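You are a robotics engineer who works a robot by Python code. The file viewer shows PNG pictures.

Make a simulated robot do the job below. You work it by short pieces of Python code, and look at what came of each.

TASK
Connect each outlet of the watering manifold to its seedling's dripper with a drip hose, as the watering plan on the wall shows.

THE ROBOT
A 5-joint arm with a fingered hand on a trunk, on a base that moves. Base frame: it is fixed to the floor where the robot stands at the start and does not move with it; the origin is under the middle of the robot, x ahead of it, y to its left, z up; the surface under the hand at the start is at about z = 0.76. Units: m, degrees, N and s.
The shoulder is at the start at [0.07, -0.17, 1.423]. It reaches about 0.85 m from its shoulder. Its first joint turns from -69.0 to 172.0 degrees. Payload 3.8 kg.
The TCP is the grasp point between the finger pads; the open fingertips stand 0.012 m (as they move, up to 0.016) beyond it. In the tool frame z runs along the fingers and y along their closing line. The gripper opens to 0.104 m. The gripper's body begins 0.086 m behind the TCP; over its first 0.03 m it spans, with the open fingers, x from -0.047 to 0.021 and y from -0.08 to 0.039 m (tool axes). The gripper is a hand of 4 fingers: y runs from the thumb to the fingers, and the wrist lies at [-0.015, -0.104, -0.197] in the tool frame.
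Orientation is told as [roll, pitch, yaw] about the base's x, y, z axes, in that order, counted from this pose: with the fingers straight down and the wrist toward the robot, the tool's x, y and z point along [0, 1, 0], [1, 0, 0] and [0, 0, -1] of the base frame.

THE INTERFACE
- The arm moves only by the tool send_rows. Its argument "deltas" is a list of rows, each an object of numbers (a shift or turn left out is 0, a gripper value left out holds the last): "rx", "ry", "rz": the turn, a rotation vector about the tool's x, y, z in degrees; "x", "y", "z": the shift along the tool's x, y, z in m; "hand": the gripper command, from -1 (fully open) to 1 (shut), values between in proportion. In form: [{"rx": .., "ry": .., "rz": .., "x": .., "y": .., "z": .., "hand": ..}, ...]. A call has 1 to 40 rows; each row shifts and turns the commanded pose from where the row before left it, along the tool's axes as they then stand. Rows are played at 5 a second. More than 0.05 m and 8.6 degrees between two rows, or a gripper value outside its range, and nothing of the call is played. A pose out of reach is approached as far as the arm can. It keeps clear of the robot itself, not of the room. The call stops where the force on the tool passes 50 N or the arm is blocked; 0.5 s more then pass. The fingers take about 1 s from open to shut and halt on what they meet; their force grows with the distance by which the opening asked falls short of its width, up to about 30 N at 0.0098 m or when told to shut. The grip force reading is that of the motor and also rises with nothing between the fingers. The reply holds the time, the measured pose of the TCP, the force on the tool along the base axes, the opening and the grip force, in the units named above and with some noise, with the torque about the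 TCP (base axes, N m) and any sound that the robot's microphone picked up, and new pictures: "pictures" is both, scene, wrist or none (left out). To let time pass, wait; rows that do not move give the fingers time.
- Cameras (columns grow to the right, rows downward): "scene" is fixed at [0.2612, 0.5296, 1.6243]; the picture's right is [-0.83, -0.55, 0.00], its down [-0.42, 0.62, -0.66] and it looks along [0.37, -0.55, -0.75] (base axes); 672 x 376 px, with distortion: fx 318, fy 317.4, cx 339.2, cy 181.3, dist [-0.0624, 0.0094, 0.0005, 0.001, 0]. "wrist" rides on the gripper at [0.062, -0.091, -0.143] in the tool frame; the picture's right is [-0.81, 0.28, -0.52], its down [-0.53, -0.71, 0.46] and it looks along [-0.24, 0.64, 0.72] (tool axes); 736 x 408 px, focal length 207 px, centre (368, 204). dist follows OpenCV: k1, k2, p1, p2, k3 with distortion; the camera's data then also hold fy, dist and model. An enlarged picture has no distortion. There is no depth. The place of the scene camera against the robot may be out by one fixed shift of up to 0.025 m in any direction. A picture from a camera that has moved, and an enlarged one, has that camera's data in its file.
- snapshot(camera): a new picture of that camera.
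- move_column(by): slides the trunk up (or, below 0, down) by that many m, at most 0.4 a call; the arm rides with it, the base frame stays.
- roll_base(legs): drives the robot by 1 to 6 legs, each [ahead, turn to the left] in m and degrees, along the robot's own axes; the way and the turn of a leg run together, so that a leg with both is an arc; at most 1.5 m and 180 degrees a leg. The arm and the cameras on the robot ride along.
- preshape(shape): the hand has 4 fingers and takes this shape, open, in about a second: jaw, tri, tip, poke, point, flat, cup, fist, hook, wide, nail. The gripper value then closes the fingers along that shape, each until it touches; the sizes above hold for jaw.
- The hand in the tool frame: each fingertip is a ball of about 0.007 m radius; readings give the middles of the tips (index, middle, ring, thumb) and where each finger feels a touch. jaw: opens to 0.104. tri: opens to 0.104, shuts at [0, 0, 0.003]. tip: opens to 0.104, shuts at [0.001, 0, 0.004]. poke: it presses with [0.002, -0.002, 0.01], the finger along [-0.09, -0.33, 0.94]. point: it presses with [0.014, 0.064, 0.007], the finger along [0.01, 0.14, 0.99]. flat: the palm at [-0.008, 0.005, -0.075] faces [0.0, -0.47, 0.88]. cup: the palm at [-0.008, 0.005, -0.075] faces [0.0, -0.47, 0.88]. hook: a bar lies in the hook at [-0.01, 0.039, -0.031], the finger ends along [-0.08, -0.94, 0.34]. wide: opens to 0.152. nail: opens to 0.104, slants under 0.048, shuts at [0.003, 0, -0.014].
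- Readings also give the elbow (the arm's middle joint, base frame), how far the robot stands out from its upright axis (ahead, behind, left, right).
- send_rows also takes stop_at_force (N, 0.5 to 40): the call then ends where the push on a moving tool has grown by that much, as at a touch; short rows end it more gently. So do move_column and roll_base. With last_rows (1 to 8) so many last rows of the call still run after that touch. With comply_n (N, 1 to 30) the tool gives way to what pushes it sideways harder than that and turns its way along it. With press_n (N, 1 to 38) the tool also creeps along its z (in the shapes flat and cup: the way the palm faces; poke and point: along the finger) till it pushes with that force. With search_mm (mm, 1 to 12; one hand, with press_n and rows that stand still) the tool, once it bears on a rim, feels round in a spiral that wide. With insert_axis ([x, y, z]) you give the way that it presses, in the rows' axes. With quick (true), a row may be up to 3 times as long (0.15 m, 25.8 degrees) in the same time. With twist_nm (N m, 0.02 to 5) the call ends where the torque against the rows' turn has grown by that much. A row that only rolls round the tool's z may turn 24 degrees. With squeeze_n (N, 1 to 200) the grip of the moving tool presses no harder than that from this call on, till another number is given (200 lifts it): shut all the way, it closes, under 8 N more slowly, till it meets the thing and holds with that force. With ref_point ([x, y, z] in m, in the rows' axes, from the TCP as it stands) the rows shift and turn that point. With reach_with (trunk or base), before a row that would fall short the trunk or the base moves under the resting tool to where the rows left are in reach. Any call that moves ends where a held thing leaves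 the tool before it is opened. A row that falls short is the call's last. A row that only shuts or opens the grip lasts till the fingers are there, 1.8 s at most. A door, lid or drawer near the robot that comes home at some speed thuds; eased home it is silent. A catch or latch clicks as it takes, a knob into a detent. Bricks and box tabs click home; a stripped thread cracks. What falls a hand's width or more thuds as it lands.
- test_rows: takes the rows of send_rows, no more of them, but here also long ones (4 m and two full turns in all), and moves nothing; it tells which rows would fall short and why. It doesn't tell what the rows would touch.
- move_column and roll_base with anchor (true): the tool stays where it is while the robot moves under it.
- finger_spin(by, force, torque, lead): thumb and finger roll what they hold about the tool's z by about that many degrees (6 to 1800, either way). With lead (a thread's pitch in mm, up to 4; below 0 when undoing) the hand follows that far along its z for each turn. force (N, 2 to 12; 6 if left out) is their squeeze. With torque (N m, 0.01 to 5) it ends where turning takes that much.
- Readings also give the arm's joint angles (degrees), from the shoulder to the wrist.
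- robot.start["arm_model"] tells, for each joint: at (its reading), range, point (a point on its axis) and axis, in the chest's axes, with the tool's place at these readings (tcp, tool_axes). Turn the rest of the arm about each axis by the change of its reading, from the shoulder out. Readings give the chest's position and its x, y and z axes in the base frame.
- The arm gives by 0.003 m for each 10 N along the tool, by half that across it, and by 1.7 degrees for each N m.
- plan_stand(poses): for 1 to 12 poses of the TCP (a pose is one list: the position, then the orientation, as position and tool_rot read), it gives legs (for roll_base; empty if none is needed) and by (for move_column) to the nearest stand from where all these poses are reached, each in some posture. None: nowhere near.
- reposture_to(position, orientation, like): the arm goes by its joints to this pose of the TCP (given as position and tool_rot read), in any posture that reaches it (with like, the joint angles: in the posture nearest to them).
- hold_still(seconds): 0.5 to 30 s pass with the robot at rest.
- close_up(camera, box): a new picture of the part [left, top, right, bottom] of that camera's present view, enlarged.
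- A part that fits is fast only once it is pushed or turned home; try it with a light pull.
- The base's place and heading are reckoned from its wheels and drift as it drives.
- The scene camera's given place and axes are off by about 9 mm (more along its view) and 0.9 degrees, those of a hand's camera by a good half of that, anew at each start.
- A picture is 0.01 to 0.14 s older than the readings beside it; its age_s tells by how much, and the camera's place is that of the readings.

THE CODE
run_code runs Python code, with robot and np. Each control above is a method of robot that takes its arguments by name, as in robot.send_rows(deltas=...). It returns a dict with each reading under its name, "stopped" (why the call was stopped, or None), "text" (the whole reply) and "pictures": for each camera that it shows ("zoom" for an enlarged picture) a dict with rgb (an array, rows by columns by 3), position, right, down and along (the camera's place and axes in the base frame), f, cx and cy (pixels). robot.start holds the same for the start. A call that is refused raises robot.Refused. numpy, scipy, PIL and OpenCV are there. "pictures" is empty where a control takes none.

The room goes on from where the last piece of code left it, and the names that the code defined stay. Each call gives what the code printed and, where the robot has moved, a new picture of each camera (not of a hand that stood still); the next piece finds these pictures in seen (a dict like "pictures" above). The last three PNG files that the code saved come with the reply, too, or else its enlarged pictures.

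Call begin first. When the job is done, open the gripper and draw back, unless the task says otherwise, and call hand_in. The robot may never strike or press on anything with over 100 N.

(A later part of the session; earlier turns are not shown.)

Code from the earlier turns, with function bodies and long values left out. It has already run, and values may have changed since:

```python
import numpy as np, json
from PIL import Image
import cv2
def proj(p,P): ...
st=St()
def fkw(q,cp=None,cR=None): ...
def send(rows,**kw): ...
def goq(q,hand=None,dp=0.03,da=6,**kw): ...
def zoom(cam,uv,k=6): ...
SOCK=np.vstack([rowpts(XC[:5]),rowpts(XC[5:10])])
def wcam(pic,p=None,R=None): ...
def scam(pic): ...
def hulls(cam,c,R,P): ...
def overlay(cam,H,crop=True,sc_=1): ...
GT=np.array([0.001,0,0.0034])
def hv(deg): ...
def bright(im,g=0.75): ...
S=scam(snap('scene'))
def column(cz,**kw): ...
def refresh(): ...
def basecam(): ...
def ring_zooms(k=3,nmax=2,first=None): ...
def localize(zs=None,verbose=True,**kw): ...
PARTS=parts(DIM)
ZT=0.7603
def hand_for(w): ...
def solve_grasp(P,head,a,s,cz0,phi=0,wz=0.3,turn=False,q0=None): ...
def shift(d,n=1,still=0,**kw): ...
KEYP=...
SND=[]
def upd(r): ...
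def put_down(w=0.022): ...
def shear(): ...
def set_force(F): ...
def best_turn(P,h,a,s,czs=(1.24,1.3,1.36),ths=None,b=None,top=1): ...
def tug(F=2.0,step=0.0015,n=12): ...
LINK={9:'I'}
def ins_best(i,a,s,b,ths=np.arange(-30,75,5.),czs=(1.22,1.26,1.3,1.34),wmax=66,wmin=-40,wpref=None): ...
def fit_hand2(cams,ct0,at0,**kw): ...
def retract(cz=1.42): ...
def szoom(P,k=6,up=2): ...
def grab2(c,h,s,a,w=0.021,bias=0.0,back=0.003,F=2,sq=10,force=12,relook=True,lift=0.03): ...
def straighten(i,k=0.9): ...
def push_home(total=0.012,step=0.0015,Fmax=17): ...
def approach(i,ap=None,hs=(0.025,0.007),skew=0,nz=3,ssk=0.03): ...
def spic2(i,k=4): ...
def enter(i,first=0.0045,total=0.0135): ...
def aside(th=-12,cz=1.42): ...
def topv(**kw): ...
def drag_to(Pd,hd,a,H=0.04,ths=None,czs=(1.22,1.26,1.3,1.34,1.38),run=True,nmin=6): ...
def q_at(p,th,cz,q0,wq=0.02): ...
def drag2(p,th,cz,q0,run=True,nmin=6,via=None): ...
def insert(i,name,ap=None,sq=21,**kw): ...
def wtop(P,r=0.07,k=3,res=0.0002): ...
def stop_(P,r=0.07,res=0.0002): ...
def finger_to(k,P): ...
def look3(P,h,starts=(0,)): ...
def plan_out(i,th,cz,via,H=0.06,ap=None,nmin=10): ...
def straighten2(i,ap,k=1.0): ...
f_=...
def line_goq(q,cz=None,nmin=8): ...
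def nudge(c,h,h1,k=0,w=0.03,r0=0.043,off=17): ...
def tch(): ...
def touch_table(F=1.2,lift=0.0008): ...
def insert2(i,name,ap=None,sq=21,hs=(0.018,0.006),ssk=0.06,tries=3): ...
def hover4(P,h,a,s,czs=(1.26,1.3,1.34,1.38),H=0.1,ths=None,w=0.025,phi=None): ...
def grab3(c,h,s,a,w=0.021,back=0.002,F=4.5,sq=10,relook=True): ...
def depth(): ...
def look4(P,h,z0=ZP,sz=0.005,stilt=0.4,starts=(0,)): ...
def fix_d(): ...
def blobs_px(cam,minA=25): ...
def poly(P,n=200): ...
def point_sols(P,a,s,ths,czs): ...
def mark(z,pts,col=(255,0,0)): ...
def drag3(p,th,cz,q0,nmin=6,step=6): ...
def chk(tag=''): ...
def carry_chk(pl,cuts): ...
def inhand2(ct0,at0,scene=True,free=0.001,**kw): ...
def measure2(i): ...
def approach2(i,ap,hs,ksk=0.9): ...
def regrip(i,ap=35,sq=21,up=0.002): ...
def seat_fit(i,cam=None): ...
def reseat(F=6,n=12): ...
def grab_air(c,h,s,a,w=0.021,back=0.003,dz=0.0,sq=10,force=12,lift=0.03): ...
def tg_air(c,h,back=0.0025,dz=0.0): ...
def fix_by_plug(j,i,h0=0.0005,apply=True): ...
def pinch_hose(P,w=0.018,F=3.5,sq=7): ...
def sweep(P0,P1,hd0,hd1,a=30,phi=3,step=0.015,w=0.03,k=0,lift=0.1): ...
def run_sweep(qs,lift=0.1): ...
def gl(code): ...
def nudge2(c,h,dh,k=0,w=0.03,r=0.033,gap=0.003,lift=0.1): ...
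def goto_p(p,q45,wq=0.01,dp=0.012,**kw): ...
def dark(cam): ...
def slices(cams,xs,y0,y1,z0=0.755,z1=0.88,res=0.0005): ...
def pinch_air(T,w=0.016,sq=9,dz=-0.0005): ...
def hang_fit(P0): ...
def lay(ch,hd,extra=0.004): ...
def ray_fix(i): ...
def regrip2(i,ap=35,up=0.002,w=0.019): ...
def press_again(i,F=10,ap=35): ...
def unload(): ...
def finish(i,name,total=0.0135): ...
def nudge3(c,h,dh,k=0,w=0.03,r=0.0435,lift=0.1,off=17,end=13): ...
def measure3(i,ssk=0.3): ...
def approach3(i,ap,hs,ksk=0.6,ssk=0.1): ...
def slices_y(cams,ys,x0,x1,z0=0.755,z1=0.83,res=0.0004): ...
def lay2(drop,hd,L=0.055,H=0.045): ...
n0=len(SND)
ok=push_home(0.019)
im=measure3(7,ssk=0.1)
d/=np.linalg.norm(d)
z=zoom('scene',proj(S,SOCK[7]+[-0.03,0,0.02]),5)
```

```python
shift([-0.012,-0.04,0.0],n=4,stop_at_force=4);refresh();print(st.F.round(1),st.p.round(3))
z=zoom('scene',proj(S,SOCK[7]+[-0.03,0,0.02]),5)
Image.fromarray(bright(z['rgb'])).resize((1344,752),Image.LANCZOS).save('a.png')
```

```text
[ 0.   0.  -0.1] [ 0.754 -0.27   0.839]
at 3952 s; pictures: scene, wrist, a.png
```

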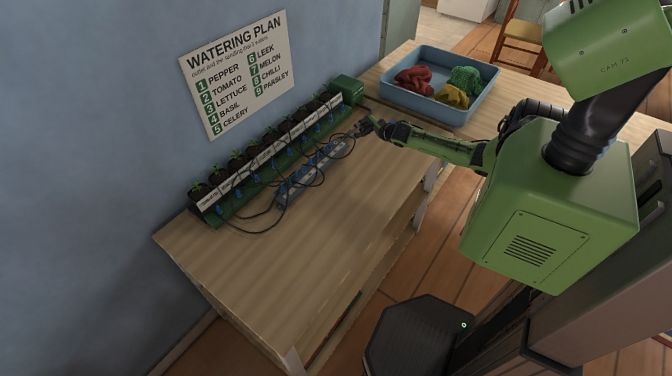

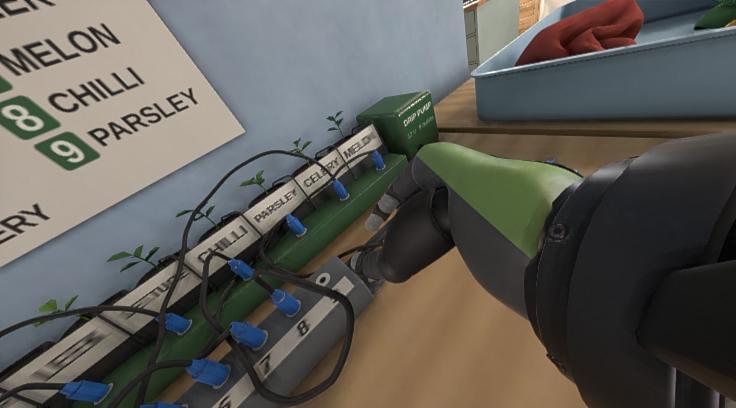

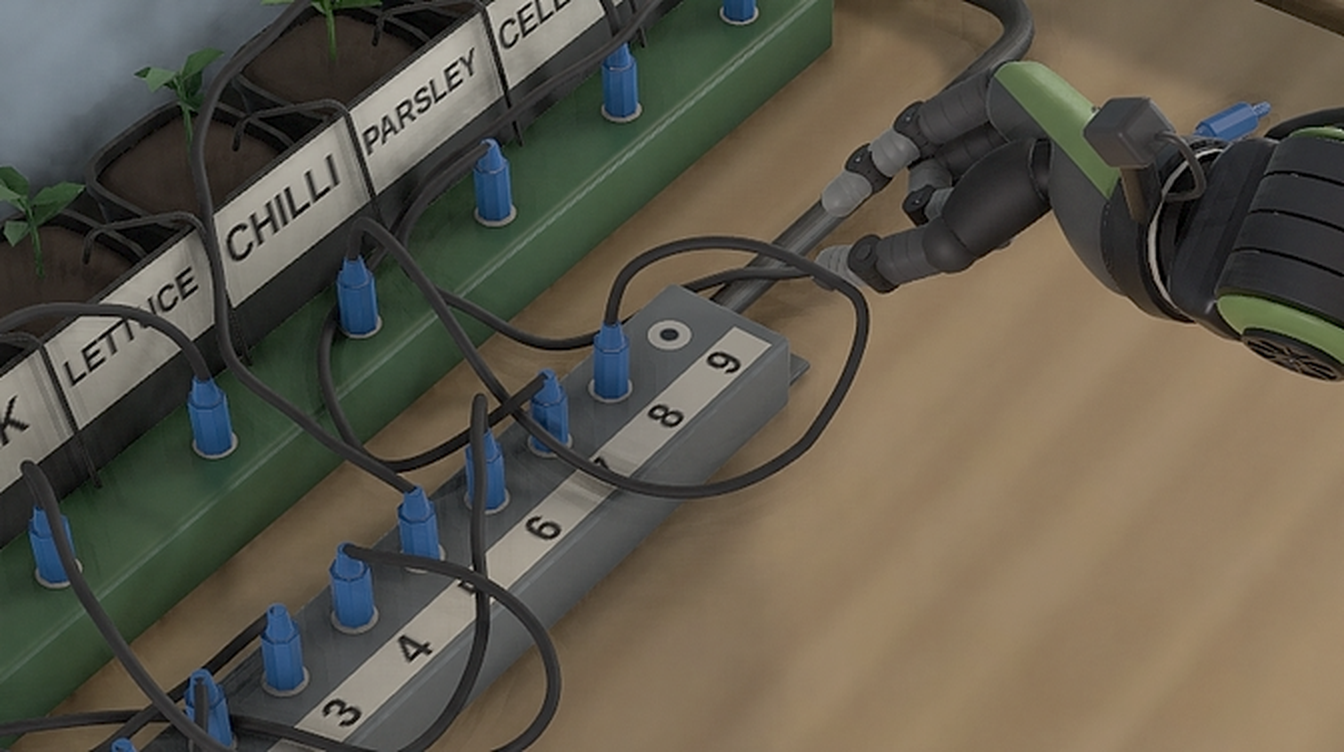

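```python
w0=wcam(zoom('wrist',proj(basecam(),SOCK[7]+[-0.03,0,0.02]),3));s0=scam(zoom('scene',proj(S,SOCK[7]+[-0.03,0,0.02]),6))
Image.fromarray(np.vstack([cv2.resize(bright(w0['rgb']),(736,408)),cv2.resize(bright(s0['rgb']),(736,412))])).save('a.png')
column(st.cp[2]+0.08,stop_at_force=4);refresh()
print(seat_fit(7)[0])
print(SOCK[7],SOCK[8],st.base,st.cp)
PD=np.array([0.698,-0.497]);
for a in (33,37): print(f_(best_turn(PD,-107,a,-1,czs=(1.22,1.26,1.3,1.34),top=3)))
print(ins_best(8,35,-1,st.base),ins_best(8,35,-1,st.base,wpref=45),ins_best(8,35,-1,st.base,wpref=60))
print(w0['rgb'].shape,s0['rgb'].shape)
```

```text
-0.22214382350870804
[ 0.8055 -0.1822  0.7962] [ 0.8039 -0.2201  0.7962] [0.1212 0.1083 5.993 ] [0.1212 0.1083 1.33  ]
0.9 th4 cz1.22 [30, 39, 46, -45, 0]
1.2 th10 cz1.22 [21, 45, 50, -46, 7]
(0.0, np.float64(0.0), 1.26, 28, array([ 19.,  18.,  68., -26.,  86.])) (0.91, np.float64(20.0), 1.3, 37, array([ -1.,  41.,  63.,  -9., 115.])) (2.25, np.float64(30.0), 1.3, 50, array([-13.,  52.,  53.,  12., 126.]))
(408, 736, 3) (378, 672, 3)
at 3958 s; pictures: scene, wrist, a.png
```

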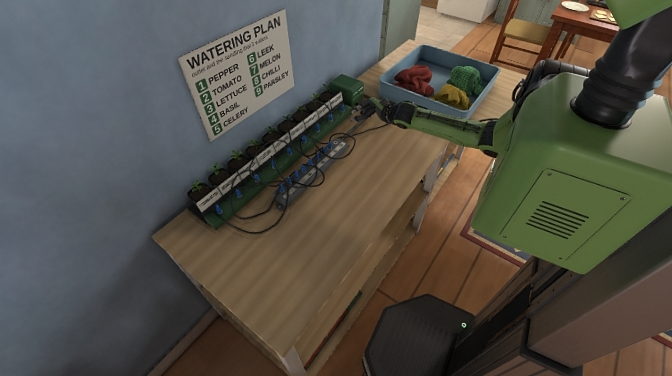

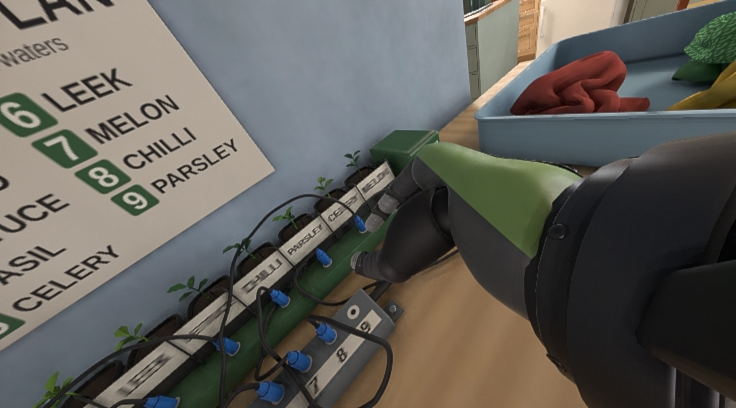

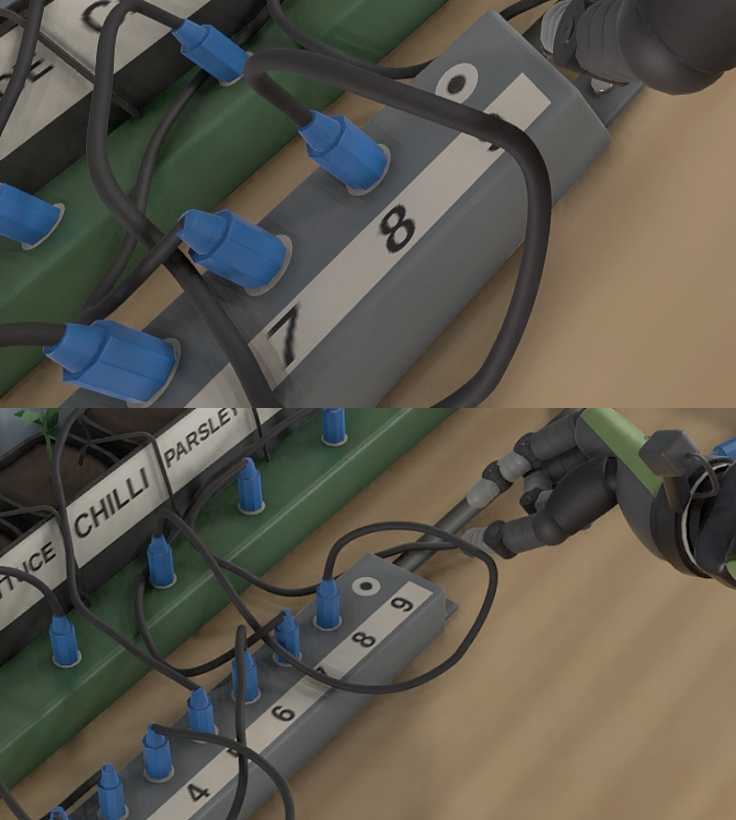

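```python
def _ray(c,u):
    d=np.array(c['along'])+np.array(c['right'])*(u[0]-c['cx'])/c['f']+np.array(c['down'])*(u[1]-c['cy'])/c['f'];return np.array(c['position']),d/np.linalg.norm(d)
sc=np.array([(330,580),(335,545),(355,530),(390,524),(430,528),(465,543),(488,560),(493,585),(480,625),(460,660),(420,683),(375,689),(330,684),(290,660),(260,615)],float)
sc=(sc-[0,408])*[672/736,378/412]
tt=np.linspace(0,len(sc)-1,300);scd=np.c_[np.interp(tt,range(len(sc)),sc[:,0]),np.interp(tt,range(len(sc)),sc[:,1])]
for u in [(290,110),(255,70),(300,62),(400,95),(480,125),(525,150),(540,200),(530,290),(500,370),(460,405)]:
    o1,d1=_ray(w0,u);res=[]
    for k,v in enumerate(scd):
        o2,d2=_ray(s0,v);A=np.c_[d1,-d2];t=np.linalg.lstsq(A,o2-o1,rcond=None)[0];P1=o1+t[0]*d1;res.append((np.linalg.norm(P1-o2-t[1]*d2),k,P1))
    e=np.array([r[0] for r in res]);mins=[k for k in range(1,299) if e[k]<=e[k-1] and e[k]<=e[k+1] and e[k]<0.006]
    print(u,[(round(tt[k],1),round(e[k]*1e3,1),res[k][2].round(3).tolist()) for k in mins])
```

```text
(290, 110) [(np.float64(0.4), np.float64(0.3), [0.801, -0.183, 0.84]), (np.float64(4.2), np.float64(0.1), [0.74, -0.197, 0.886])]
(255, 70) [(np.float64(1.6), np.float64(0.0), [0.793, -0.187, 0.864]), (np.float64(3.0), np.float64(0.1), [0.766, -0.193, 0.881])]
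(300, 62) [(np.float64(1.1), np.float64(0.1), [0.805, -0.193, 0.848]), (np.float64(3.3), np.float64(0.0), [0.764, -0.2, 0.876])]
(400, 95) [(np.float64(4.6), np.float64(0.2), [0.738, -0.212, 0.871]), (np.float64(14.0), np.float64(0.2), [0.868, -0.199, 0.754])]
(480, 125) [(np.float64(5.6), np.float64(0.1), [0.726, -0.219, 0.861]), (np.float64(13.0), np.float64(0.4), [0.86, -0.214, 0.71])]
(525, 150) [(np.float64(6.2), np.float64(0.1), [0.72, -0.222, 0.852]), (np.float64(12.2), np.float64(0.5), [0.84, -0.222, 0.696])]
(540, 200) [(np.float64(6.9), np.float64(0.1), [0.714, -0.218, 0.844]), (np.float64(11.2), np.float64(0.2), [0.8, -0.213, 0.718])]
(530, 290) [(np.float64(7.8), np.float64(0.1), [0.712, -0.204, 0.829]), (np.float64(10.1), np.float64(0.2), [0.751, -0.196, 0.763])]
(500, 370) [(np.float64(8.6), np.float64(0.0), [0.712, -0.189, 0.819]), (np.float64(9.3), np.float64(0.0), [0.722, -0.185, 0.801])]
(460, 405) [(np.float64(8.3), np.float64(0.1), [0.705, -0.184, 0.835]), (np.float64(9.6), np.float64(0.1), [0.723, -0.175, 0.803])]
at 3958 s; pictures: none, as the robot has not moved
```

```python
hover4(PD,-107,35,-1,czs=(1.22,1.24,1.26,1.3),H=0.1,ths=np.arange(-2,17,3.))
localize(ring_zooms(k=2.5,nmax=3))
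c,h=look3(PD,-107)
print(c,h,st.base)
```

```text
1.0 th7 cz1.22 [25, 42, 48, -46, 3]
[ 25.  42.  48. -46.   3.] 1.22 {'pos': 0.0, 'phi': 0.5, 'skew': 0.0, 'a': 35.1, 'turn': -0.0}
localize: too few rings 0
plug [ 0.6985 -0.495   0.766 ] head -110.0 pitch 0.0 inl 0.76
[ 0.6985 -0.495   0.766 ] -109.97359551263703 [0.122  0.108  6.9548]
at 3969 s; pictures: scene, wrist, 6132_zoom.png, 6133_zoom.png
```

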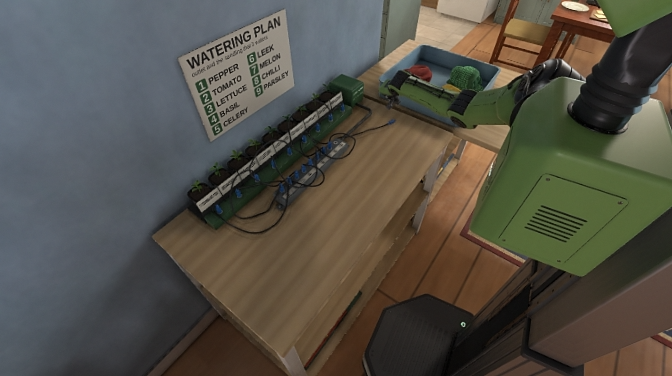

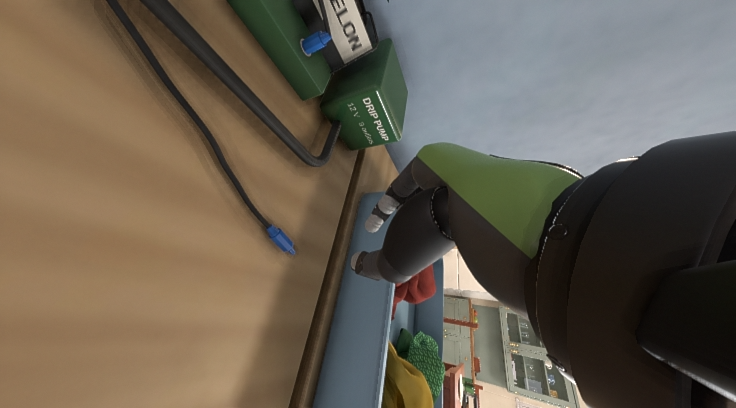

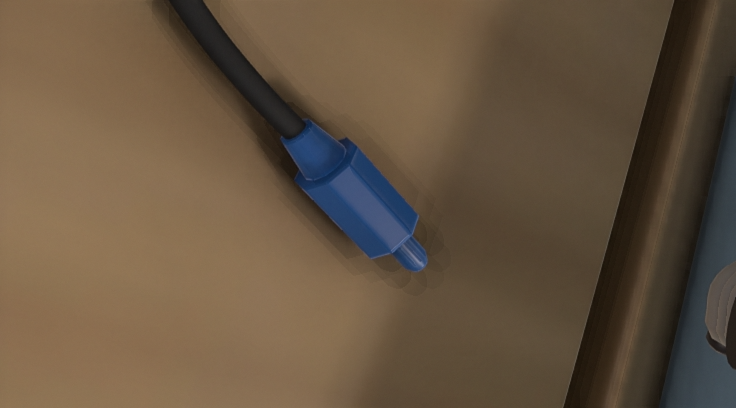

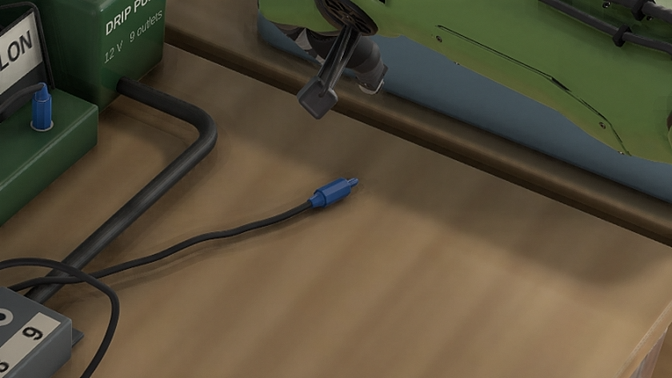

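```python
q,cz,e=solve_grasp(np.r_[c[:2],ZT+0.009],h,36,-1,st.cp[2]-0.1,phi=0.0,q0=st.q);print(q.round(),cz,e)
p,R=fkw(q,np.r_[st.cp[:2],cz],st.cR);K=p+KEYP@R.T;print(K.round(3));print(R.round(2))
goq(q);refresh();print(st.r.get('elbow'))
c,h=look3(c,h)
```

```text
[ 26.  42.  48. -47.   5.] 1.2185661336842126 {'pos': np.float64(5.65530274706001e-06), 'phi': np.float64(0.04435295692101713), 'skew': np.float64(-0.9640676443874991), 'a': np.float64(33.67325421871671), 'turn': np.float64(3.3242097339399774e-06)}
[[ 0.697 -0.5    0.763]
 [ 0.656 -0.34   0.857]
 [ 0.725 -0.51   0.825]
 [ 0.676 -0.469  0.882]
 [ 0.752 -0.478  0.823]
 [ 0.633 -0.368  0.945]]
[[ 0.28  0.94 -0.18]
 [ 0.79 -0.33 -0.52]
 [-0.55 -0.   -0.83]]
[0.3874, -0.2507, 1.1065]
plug [ 0.6976 -0.4947  0.7652] head -109.4 pitch -1.3 inl 0.80
at 3970 s; pictures: scene, wrist, 6137_zoom.png, 6138_zoom.png
```

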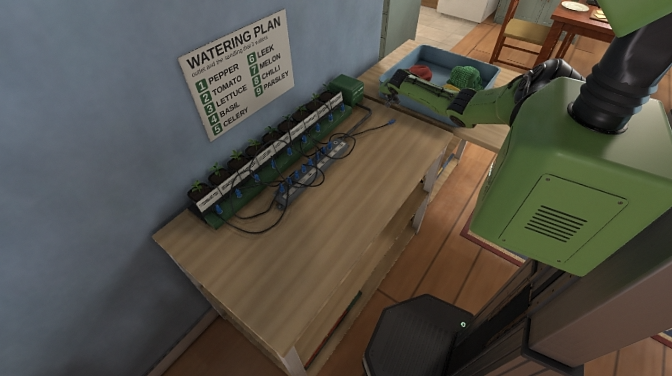

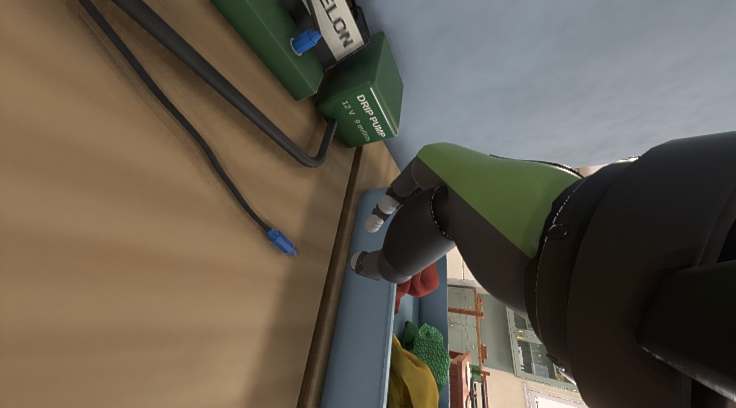

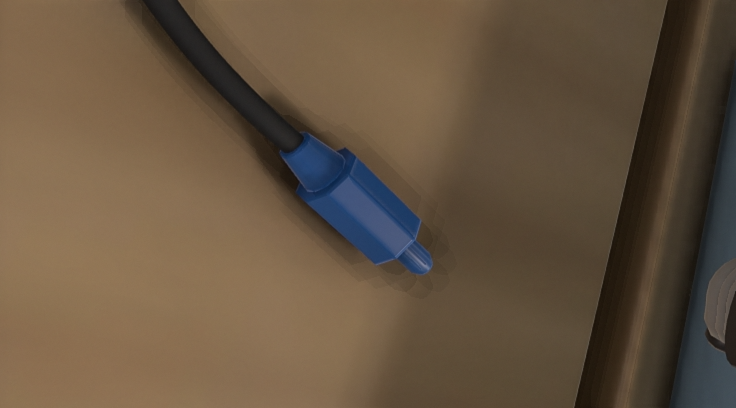

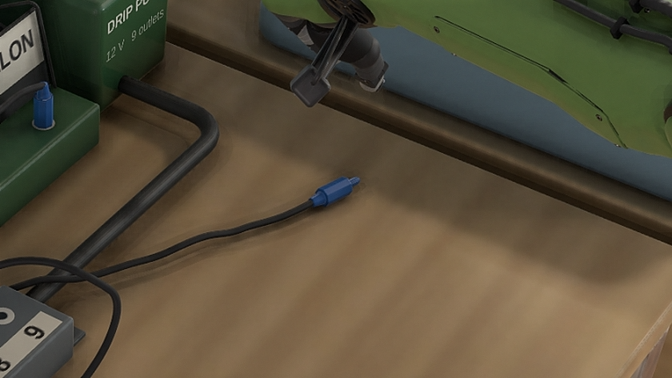

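```python
im=grab2(c,h,-1,34,w=0.0195,back=0.0025,F=3.4,sq=10,force=11,lift=0.03)
print(chk())
Image.fromarray(im).save('m.png')
```

```text
relook [-0.1  0.5  1.6] -0.9 inl 0.37
down [ 0.1 -0.6  7.8] [-0.8 -0.2  4. ] [True, False, False, True]
closed 10.1 [-0.1, 22.6, 1.8] [-0.3 -0.3  4.2]
force 11.4 shear [1.1, 22.4, 0.2]
inhand ct [1.8 0.6 7.5] a 33.0 skew 0.1 sh [0. 0. 0.] inl 0.40 out 0.00 [510] dist 22.8 g 11.2
inhand ct [1.8 0.6 7.7] a 32.6 skew -0.4 sh [0. 0. 0.] inl 0.41 out 0.00 [499] dist 22.8 g 11.1
 [1.7 3.8] [0.8, 22.8, 0.0]
False
at 3987 s; pictures: scene, wrist, m.png
```

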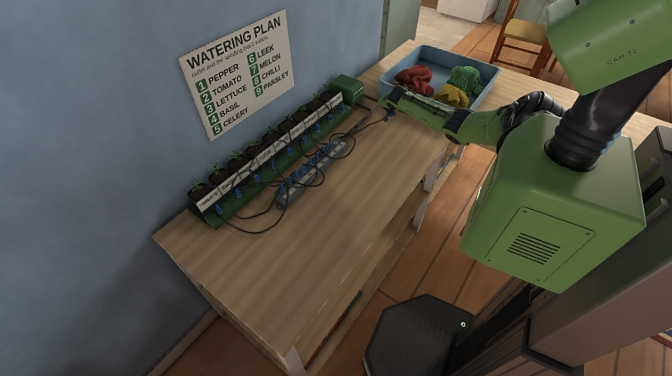

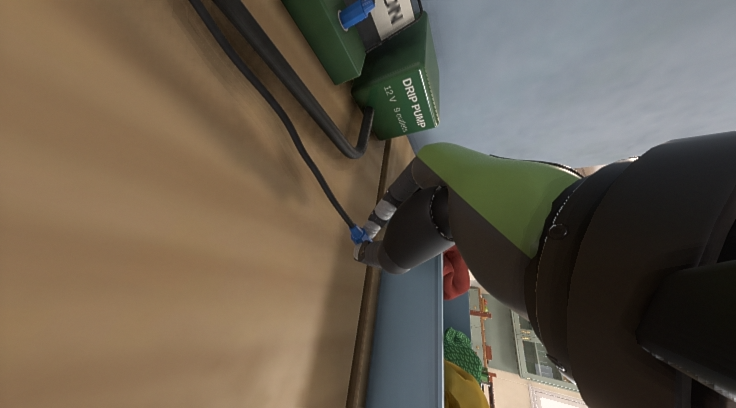

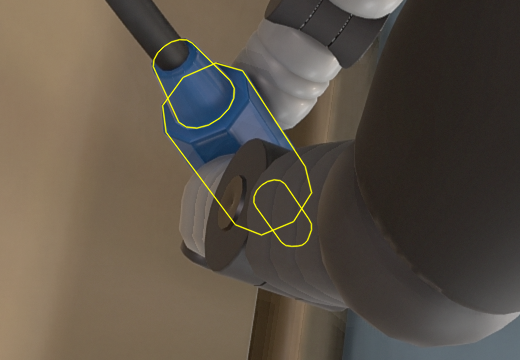

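```python
im=measure3(8,ssk=0.1);Image.fromarray(im).save('m.png');print(st.tips.round(4))
```

```text
ct [1.8 0.6 7.7] at [-0.84 -0.    0.54] sh [-2.6 -1.9  0. ] inl 0.40 [1.7 3.8] [0.8, 22.8, 0.0] g 11.4
  tip-sock [-115.7 -300.6    9.9] tilt [-20. -70.] [-0.3  0.1 -0.2]
[[ 0.0016  0.0115  0.0035]
 [-0.0075 -0.0025 -0.0591]
 [-0.025  -0.0042 -0.0659]
 [ 0.0008 -0.0113  0.0035]]
at 3988 s; pictures: scene, wrist, m.png
```

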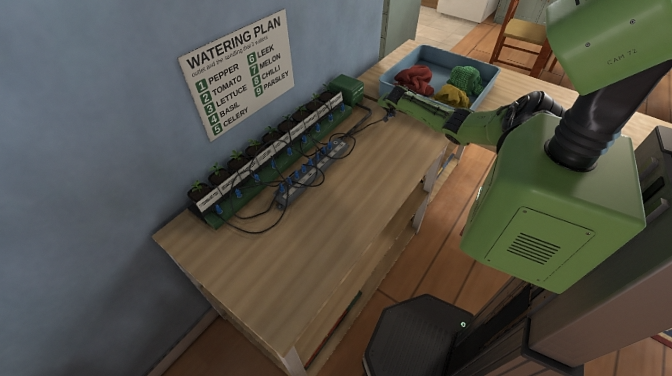

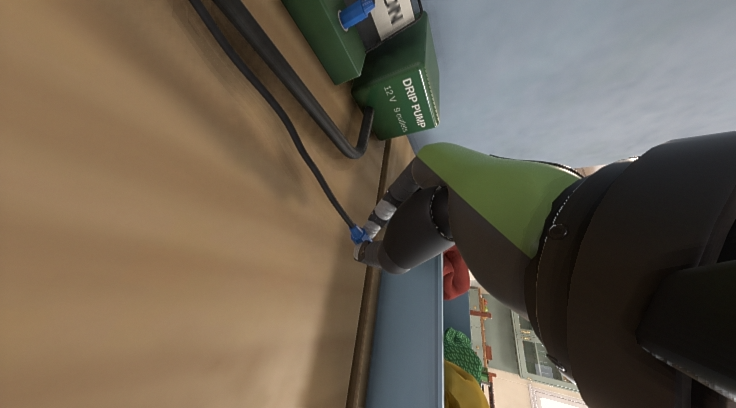

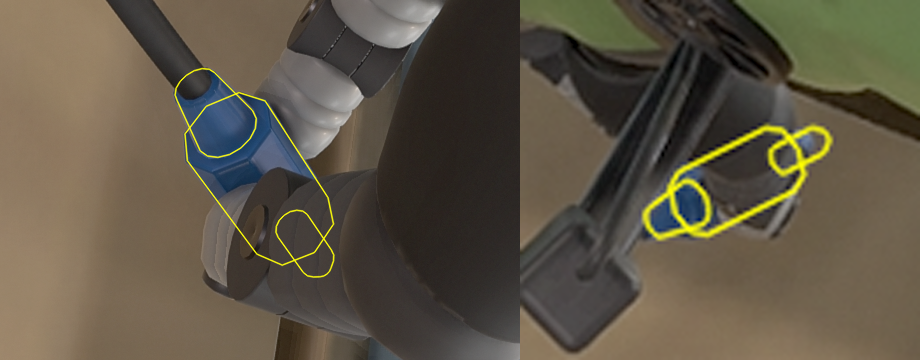

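```python
put_down();column(st.cp[2]+0.07);refresh()
c,h=look3(c,h)
o=best_turn(c,h,38,-1,czs=(1.2,1.22,1.24),ths=np.arange(-2,20,3.),top=4);print(o)
q,cz,e=solve_grasp(np.r_[c[:2],ZT+0.009],h,38,-1,st.cp[2]-0.075,phi=0.0,q0=st.q);print(q.round(),cz,e)
```

```text
put h 10.2
plug [ 0.698  -0.4954  0.7661] head -110.2 pitch -0.6 inl 0.52
[(1.44, np.float64(13.0), 1.22, -109, array([ 16.,  48.,  52., -48.,  13.])), (1.53, np.float64(16.0), 1.24, -110, array([ 14.,  49.,  47., -45.,  18.])), (1.65, np.float64(10.0), 1.2, -108, array([ 19.,  46.,  56., -51.,   9.])), (2.09, np.float64(13.0), 1.2, -113, array([ 17.,  49.,  54., -54.,  15.]))]
[ 25.  42.  51. -49.   5.] 1.20975156934376 {'pos': np.float64(8.402449188799082e-06), 'phi': np.float64(0.069483142191752), 'skew': np.float64(-1.4189127669161237), 'a': np.float64(34.530847468878456), 'turn': np.float64(5.074323114902277e-06)}
at 3995 s; pictures: scene, wrist, 6174_zoom.png, 6175_zoom.png
```

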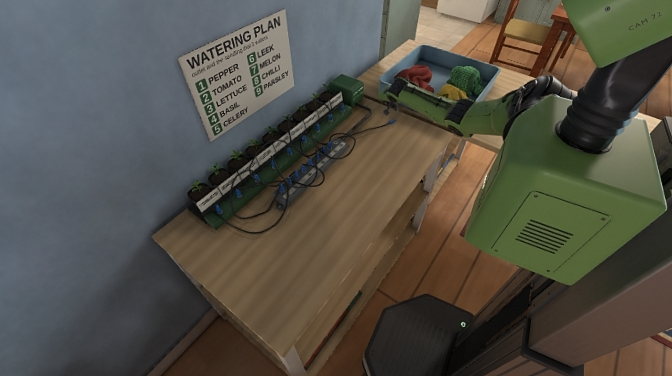

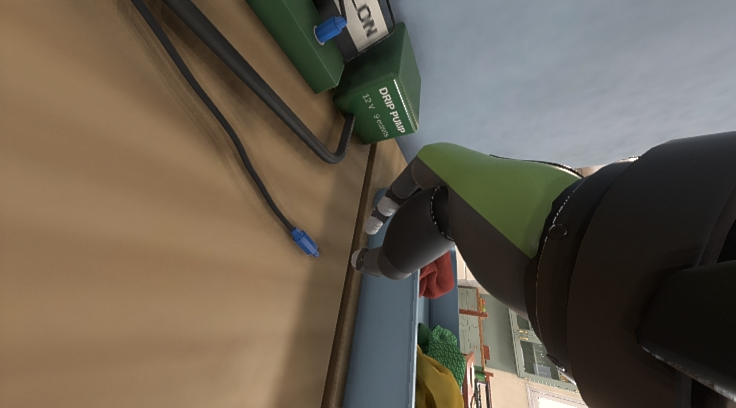

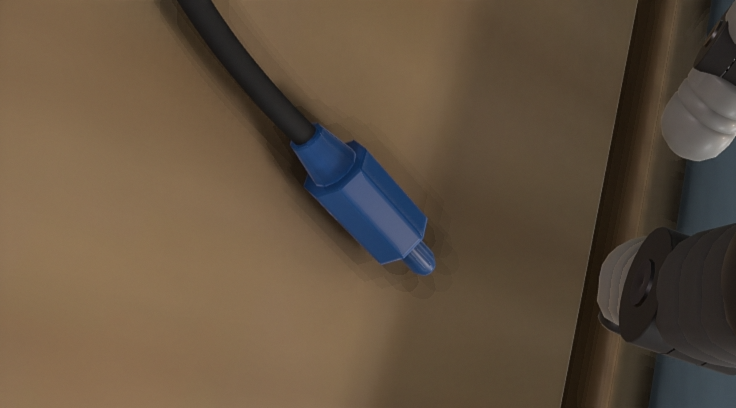

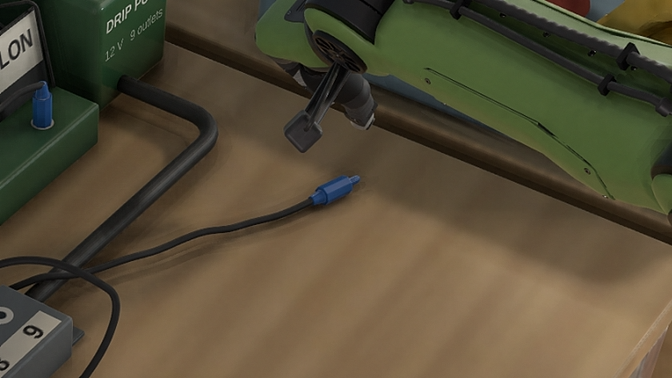

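```python
hover4(c,h,38,-1,czs=(1.22,),H=0.1,ths=[13.])
c,h=look3(c,h)
q,cz,e=solve_grasp(np.r_[c[:2],ZT+0.009],h,38,-1,st.cp[2]-0.1,phi=0.0,q0=st.q);print(q.round(),cz,{k:round(float(v),1) for k,v in e.items()});goq(q);refresh()
im=grab2(c,h,-1,e['a'],w=0.0195,back=0.0025,F=4.0,sq=10,force=11,lift=0.025)
print(chk())
Image.fromarray(im).save('m.png')
```

```text
1.4 th13 cz1.22 [16, 48, 52, -48, 13]
[ 17.  48.  51. -49.  13.] 1.22 {'pos': 0.0, 'phi': 0.5, 'skew': -0.0, 'a': 37.9, 'turn': 0.0}
plug [ 0.6976 -0.4972  0.766 ] head -110.4 pitch -0.4 inl 0.56
[ 17.  48.  51. -49.  14.] 1.2181441616735704 {'pos': 0.0, 'phi': 0.0, 'skew': -0.0, 'a': 37.9, 'turn': 0.0}
relook [-0.1  1.4  0.8] -0.7 inl 0.35
down [-0.9  1.3  7.2] [-0.6 -0.3  5.6] [True, False, False, True]
closed 10.1 [1.2, 23.0, 1.5] [ 0.4 -0.8  5.7]
force 11.1 shear [1.3, 21.8, 3.4]
inhand ct [2.  1.  6.8] a 36.0 skew 0.3 sh [0. 0. 0.] inl 0.41 out 0.00 [515] dist 21.8 g 11.0
inhand ct [2.  1.  6.8] a 36.0 skew 0.1 sh [0. 0. 0.] inl 0.39 out 0.00 [513] dist 21.8 g 10.9
 [1.4 3.8] [1.3, 21.8, 3.4]
False
at 4025 s; pictures: scene, wrist, m.png
```

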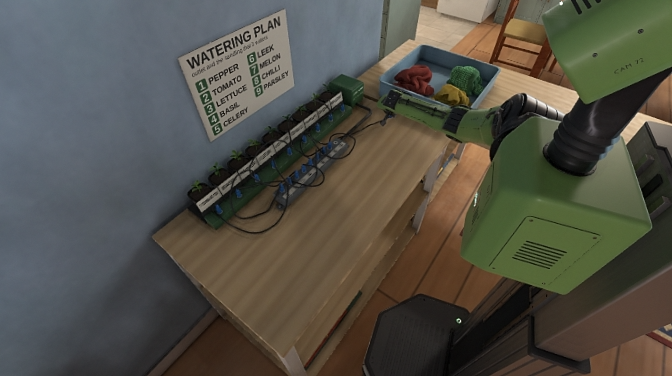

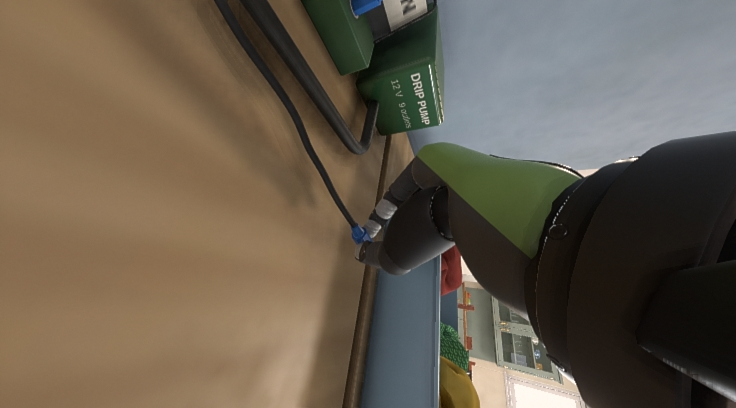

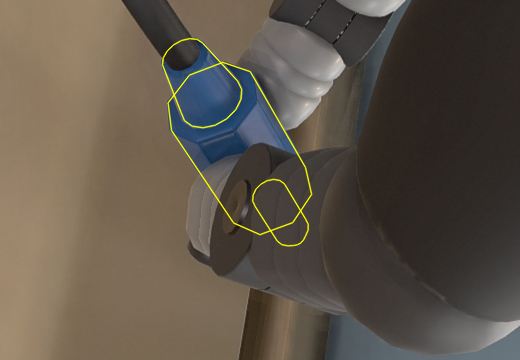

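```python
put_down();column(st.cp[2]+0.05);refresh()
c,h=look3(c,h)
q,cz,e=solve_grasp(np.r_[c[:2],ZT+0.009],h,37,-1,st.cp[2]-0.052,phi=0.0,q0=st.q);print(q.round(),cz,{k:round(float(v),1) for k,v in e.items()});goq(q);refresh()
aa=e['a'];back=0.0025
send([{'hand':hand_for(0.0195)},{},{}])
def tgt_(c,h): return np.array([c[0],c[1],0])-back*hv(h)+(-st.tips[[0,3],1].mean()-0.0005)*st.R[:,1]*[1,1,0]
g=st.p+st.R@GT;shift(np.r_[(tgt_(c,h)-g)[:2],0]);column(st.cp[2]-(g[2]-ZT-0.022));r=column(st.cp[2]-0.02,stop_at_force=1.5)
for k in range(8):
    refresh();g=st.p+st.R@GT;print(((g[2]-ZT)*1e3).round(1),st.F.round(1),tch(),((st.p+st.tips[[0,3]]@st.R.T)[:,2]-ZT).round(4))
    if st.F[2]>2.5: break
    upd(robot.move_column(by=-0.0009))
ct0=st.R.T@(c-st.p);at0=st.R.T@hv(h)
P=st.p+st.R@ct0;cm=wcam(zoom('wrist',proj(basecam(),P),6));o=fit_hand2([cm],ct0,at0,free=0.002,ssk=0.1);st.ct,st.at=o['ct'],o['at'];print((ct0*1e3).round(1),(o['ct']*1e3).round(1),o['inl'],np.round(depth(),1),st.tips[[0,3]])
Image.fromarray(bright(overlay(cm,hulls(cm,st.p+st.R@o['ct'],st.R@o['Rt'],PARTS)))).save('m.png')
```

```text
put h 10.1
plug [ 0.6973 -0.4979  0.7667] head -110.2 pitch 0.3 inl 0.48
[ 17.  48.  51. -49.  14.] 1.2198198082184717 {'pos': 0.0, 'phi': -0.0, 'skew': 0.3, 'a': 37.7, 'turn': -0.0}
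7.4 [0.1 0.2 0.2] [True, False, False, False] [0.0073 0.0085]
7.4 [ 0.1 -0.   0.4] [False, False, False, False] [0.0079 0.0085]
7.4 [-0.1  0.1  2.6] [True, False, False, False] [0.0074 0.0085]
[-0.8 -0.9  6.1] [ 0.1 -0.9  5.9] 0.3957597173144876 [1.8 1.9] [[ 0.0004  0.0153  0.0039]
 [ 0.0001 -0.0178  0.0027]]
at 4040 s; pictures: scene, wrist, m.png
```

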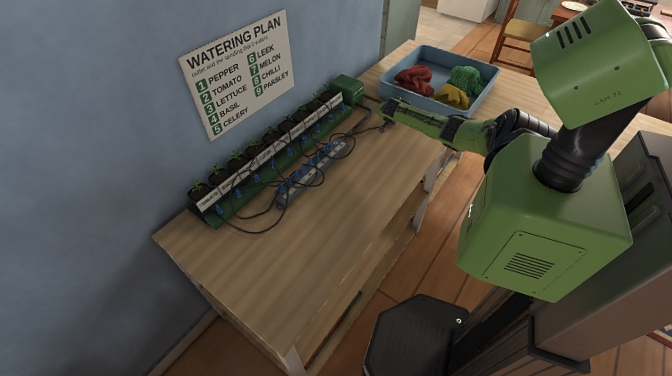

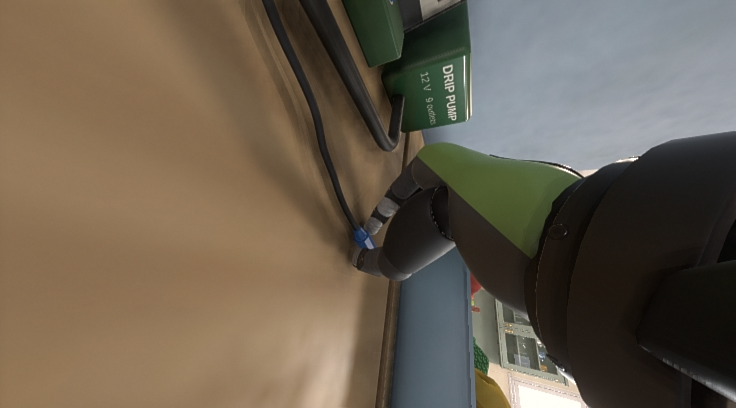

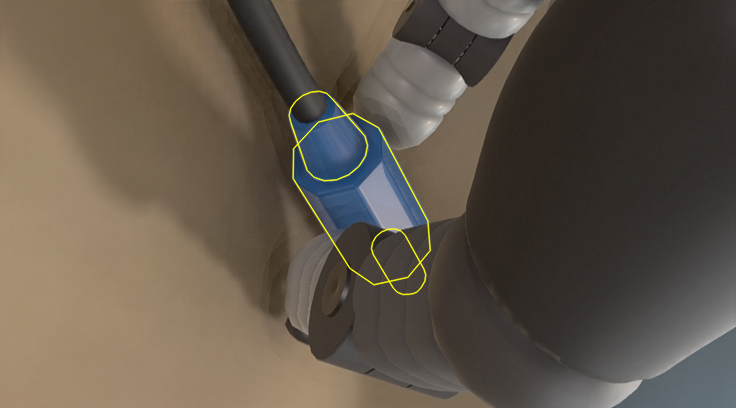

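```python
upd(robot.move_column(by=-0.0006));refresh();print(st.F.round(1),tch())
r=send([{'hand':1.0},{},{}],squeeze_n=7);refresh();print('closed',r['gripper_force'],shear(),st.F.round(1),((st.p+st.tips[[0,3]]@st.R.T)[:,2]-ZT).round(4));chk('closed')
for d in (0.002,0.003,0.006):
    upd(robot.move_column(by=d));refresh();print(st.F.round(1),st.r['gripper_force']);chk('up')
```

```text
[-0.2  0.   3.4] [True, False, False, True]
closed 6.7 [1.1, 25.8, 0.0] [ 0.9 -0.4  2.8] [0.0063 0.007 ]
inhand ct [-0.3  0.9  5.2] a 37.6 skew -1.4 sh [0. 0. 0.] inl 0.42 out 0.00 [262] dist 25.8 g 7.3
closed [2.4 1.3] [1.1, 25.8, 0.0]
[-0.1  0.5  0.7] 3.0
inhand ct [-0.4  1.1  6.7] a 37.5 skew -0.2 sh [0. 0. 0.] inl 0.41 out 0.00 [494] dist 26.0 g 3.2
up [2.7 2. ] [1.5, 26.0, -0.1]
[ 0.1 -0.5  0. ] 3.5
inhand ct [-0.2  0.8  6.4] a 37.1 skew 0.3 sh [0. 0. 0.] inl 0.42 out 0.00 [507] dist 26.5 g 3.4
up [2.9 2.2] [1.0, 26.5, 1.1]
[ 0.1 -0.3  0. ] 3.3
inhand ct [-0.4  0.8  6.4] a 36.0 skew 0.5 sh [0. 0. 0.] inl 0.42 out 0.00 [505] dist 26.5 g 3.2
up [2.9 2.2] [1.0, 26.5, 1.1]
at 4049 s; pictures: scene, wrist, 6253_zoom.png, 6257_zoom.png, 6261_zoom.png
```

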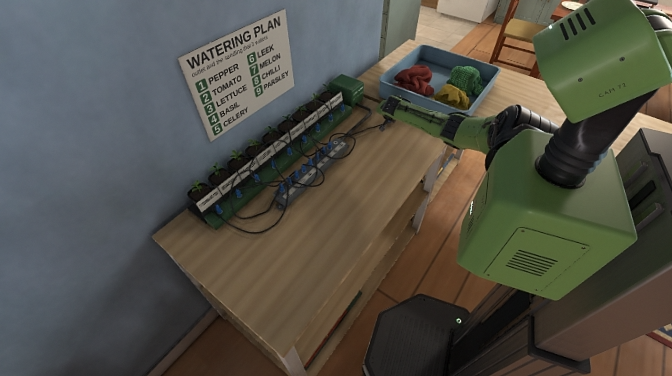

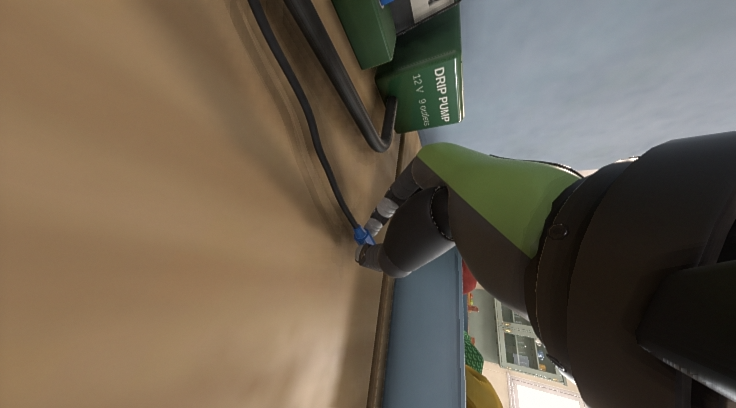

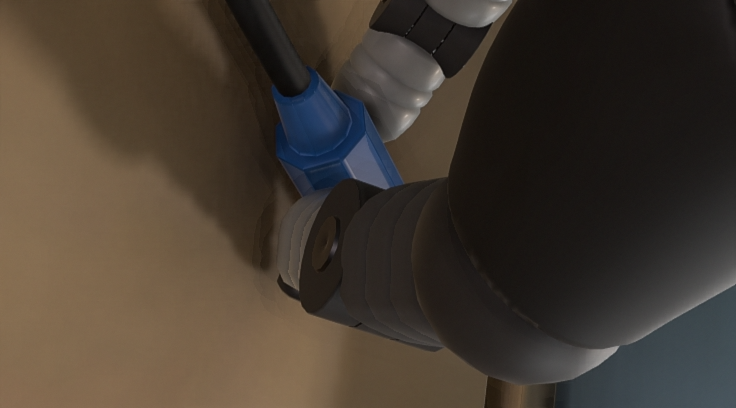

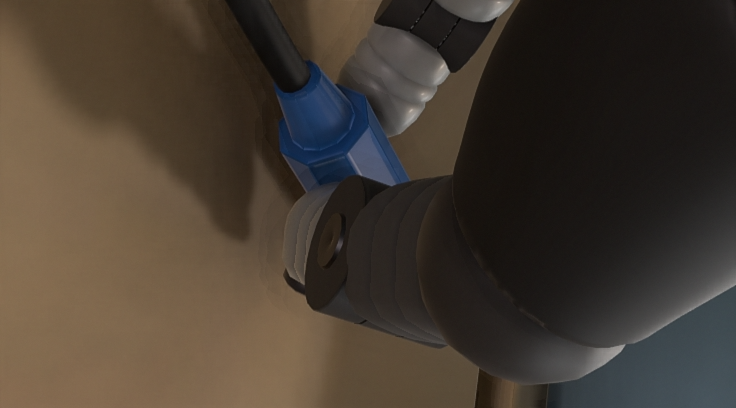

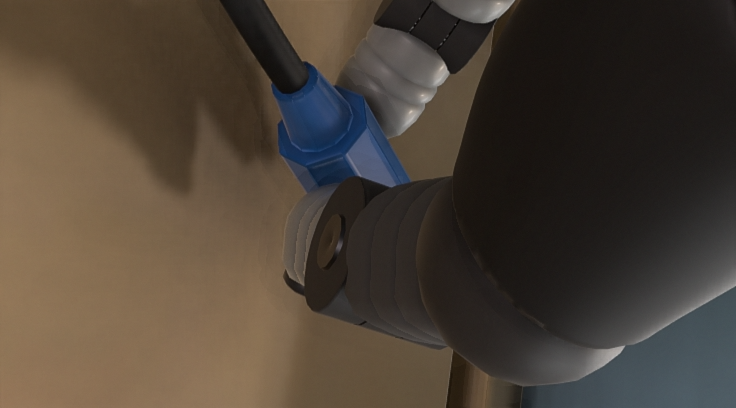

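```python
for F in (6,9):
    r=send([{'hand':1.0},{},{}],squeeze_n=F);refresh();print(F,r['gripper_force']);
    if not chk('sq'): break
```

```text
6 3.1
inhand ct [-0.4  0.8  6.4] a 35.9 skew 0.5 sh [0. 0. 0.] inl 0.42 out 0.00 [505] dist 26.5 g 2.6
sq [2.9 2.2] [1.0, 26.5, 1.1]
9 3.8
inhand ct [0.  0.2 6. ] a 35.8 skew -0.2 sh [0. 0. 0.] inl 0.42 out 0.00 [502] dist 25.2 g 4.3
sq [2.4 2.2] [0.9, 25.2, 1.0]
at 4052 s; pictures: scene, wrist, 6266_zoom.png, 6270_zoom.png
```

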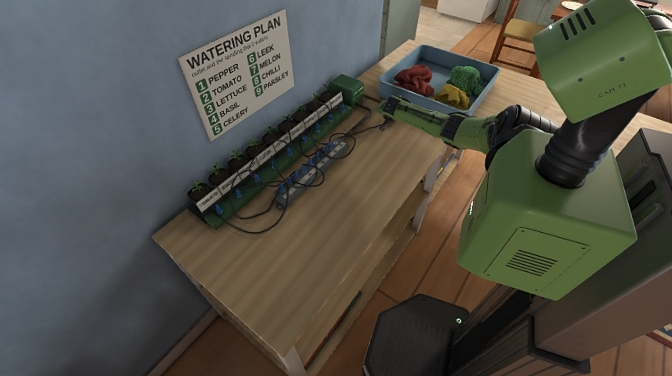

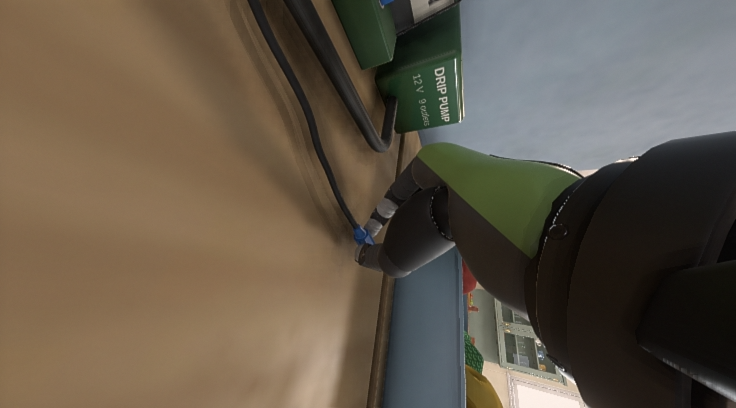

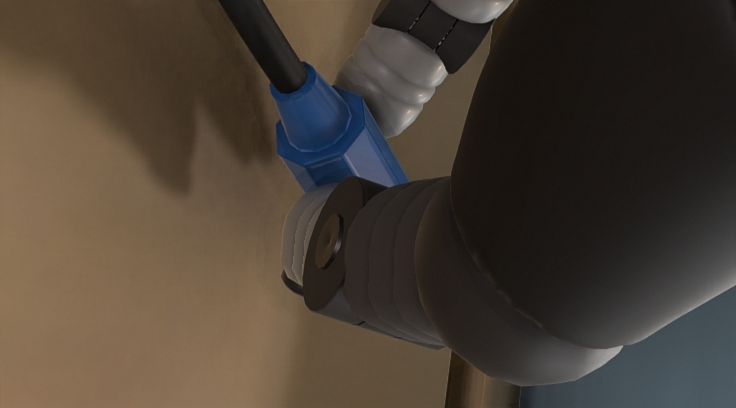

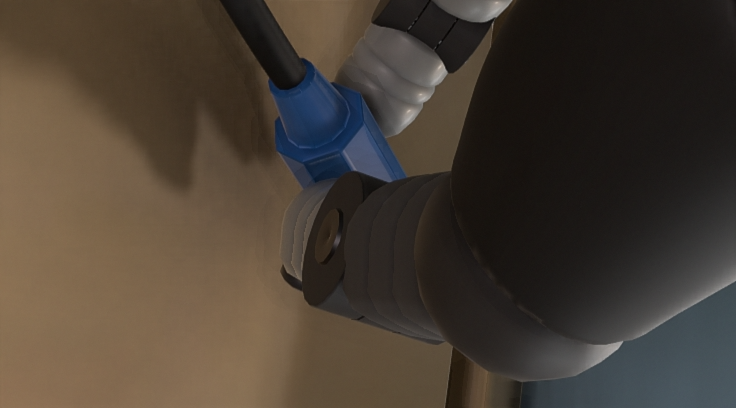

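```python
for F in (13,17,21,25):
    r=send([{'hand':1.0},{},{}],squeeze_n=F);refresh();print(F,r['gripper_force']);
    if not chk('sq') or st.r['gripper_force']>9: break
```

```text
13 6.1
inhand ct [0.3 0.3 6.4] a 35.7 skew -0.1 sh [0. 0. 0.] inl 0.41 out 0.00 [489] dist 24.9 g 5.8
sq [2.3 2.7] [1.0, 24.9, 0.9]
17 7.5
inhand ct [ 0.7 -0.6  5.7] a 36.0 skew 1.7 sh [0. 0. 0.] inl 0.40 out 0.00 [477] dist 23.2 g 7.5
sq [0.4 2.5] [2.1, 23.2, 1.4]
21 9.1
inhand ct [0.7 0.6 7.8] a 36.6 skew -1.5 sh [0. 0. 0.] inl 0.44 out 0.00 [455] dist 20.8 g 9.3
sq [2.5 3.4] [-0.1, 20.8, 1.1]
at 4057 s; pictures: scene, wrist, 6275_zoom.png, 6279_zoom.png, 6283_zoom.png
```

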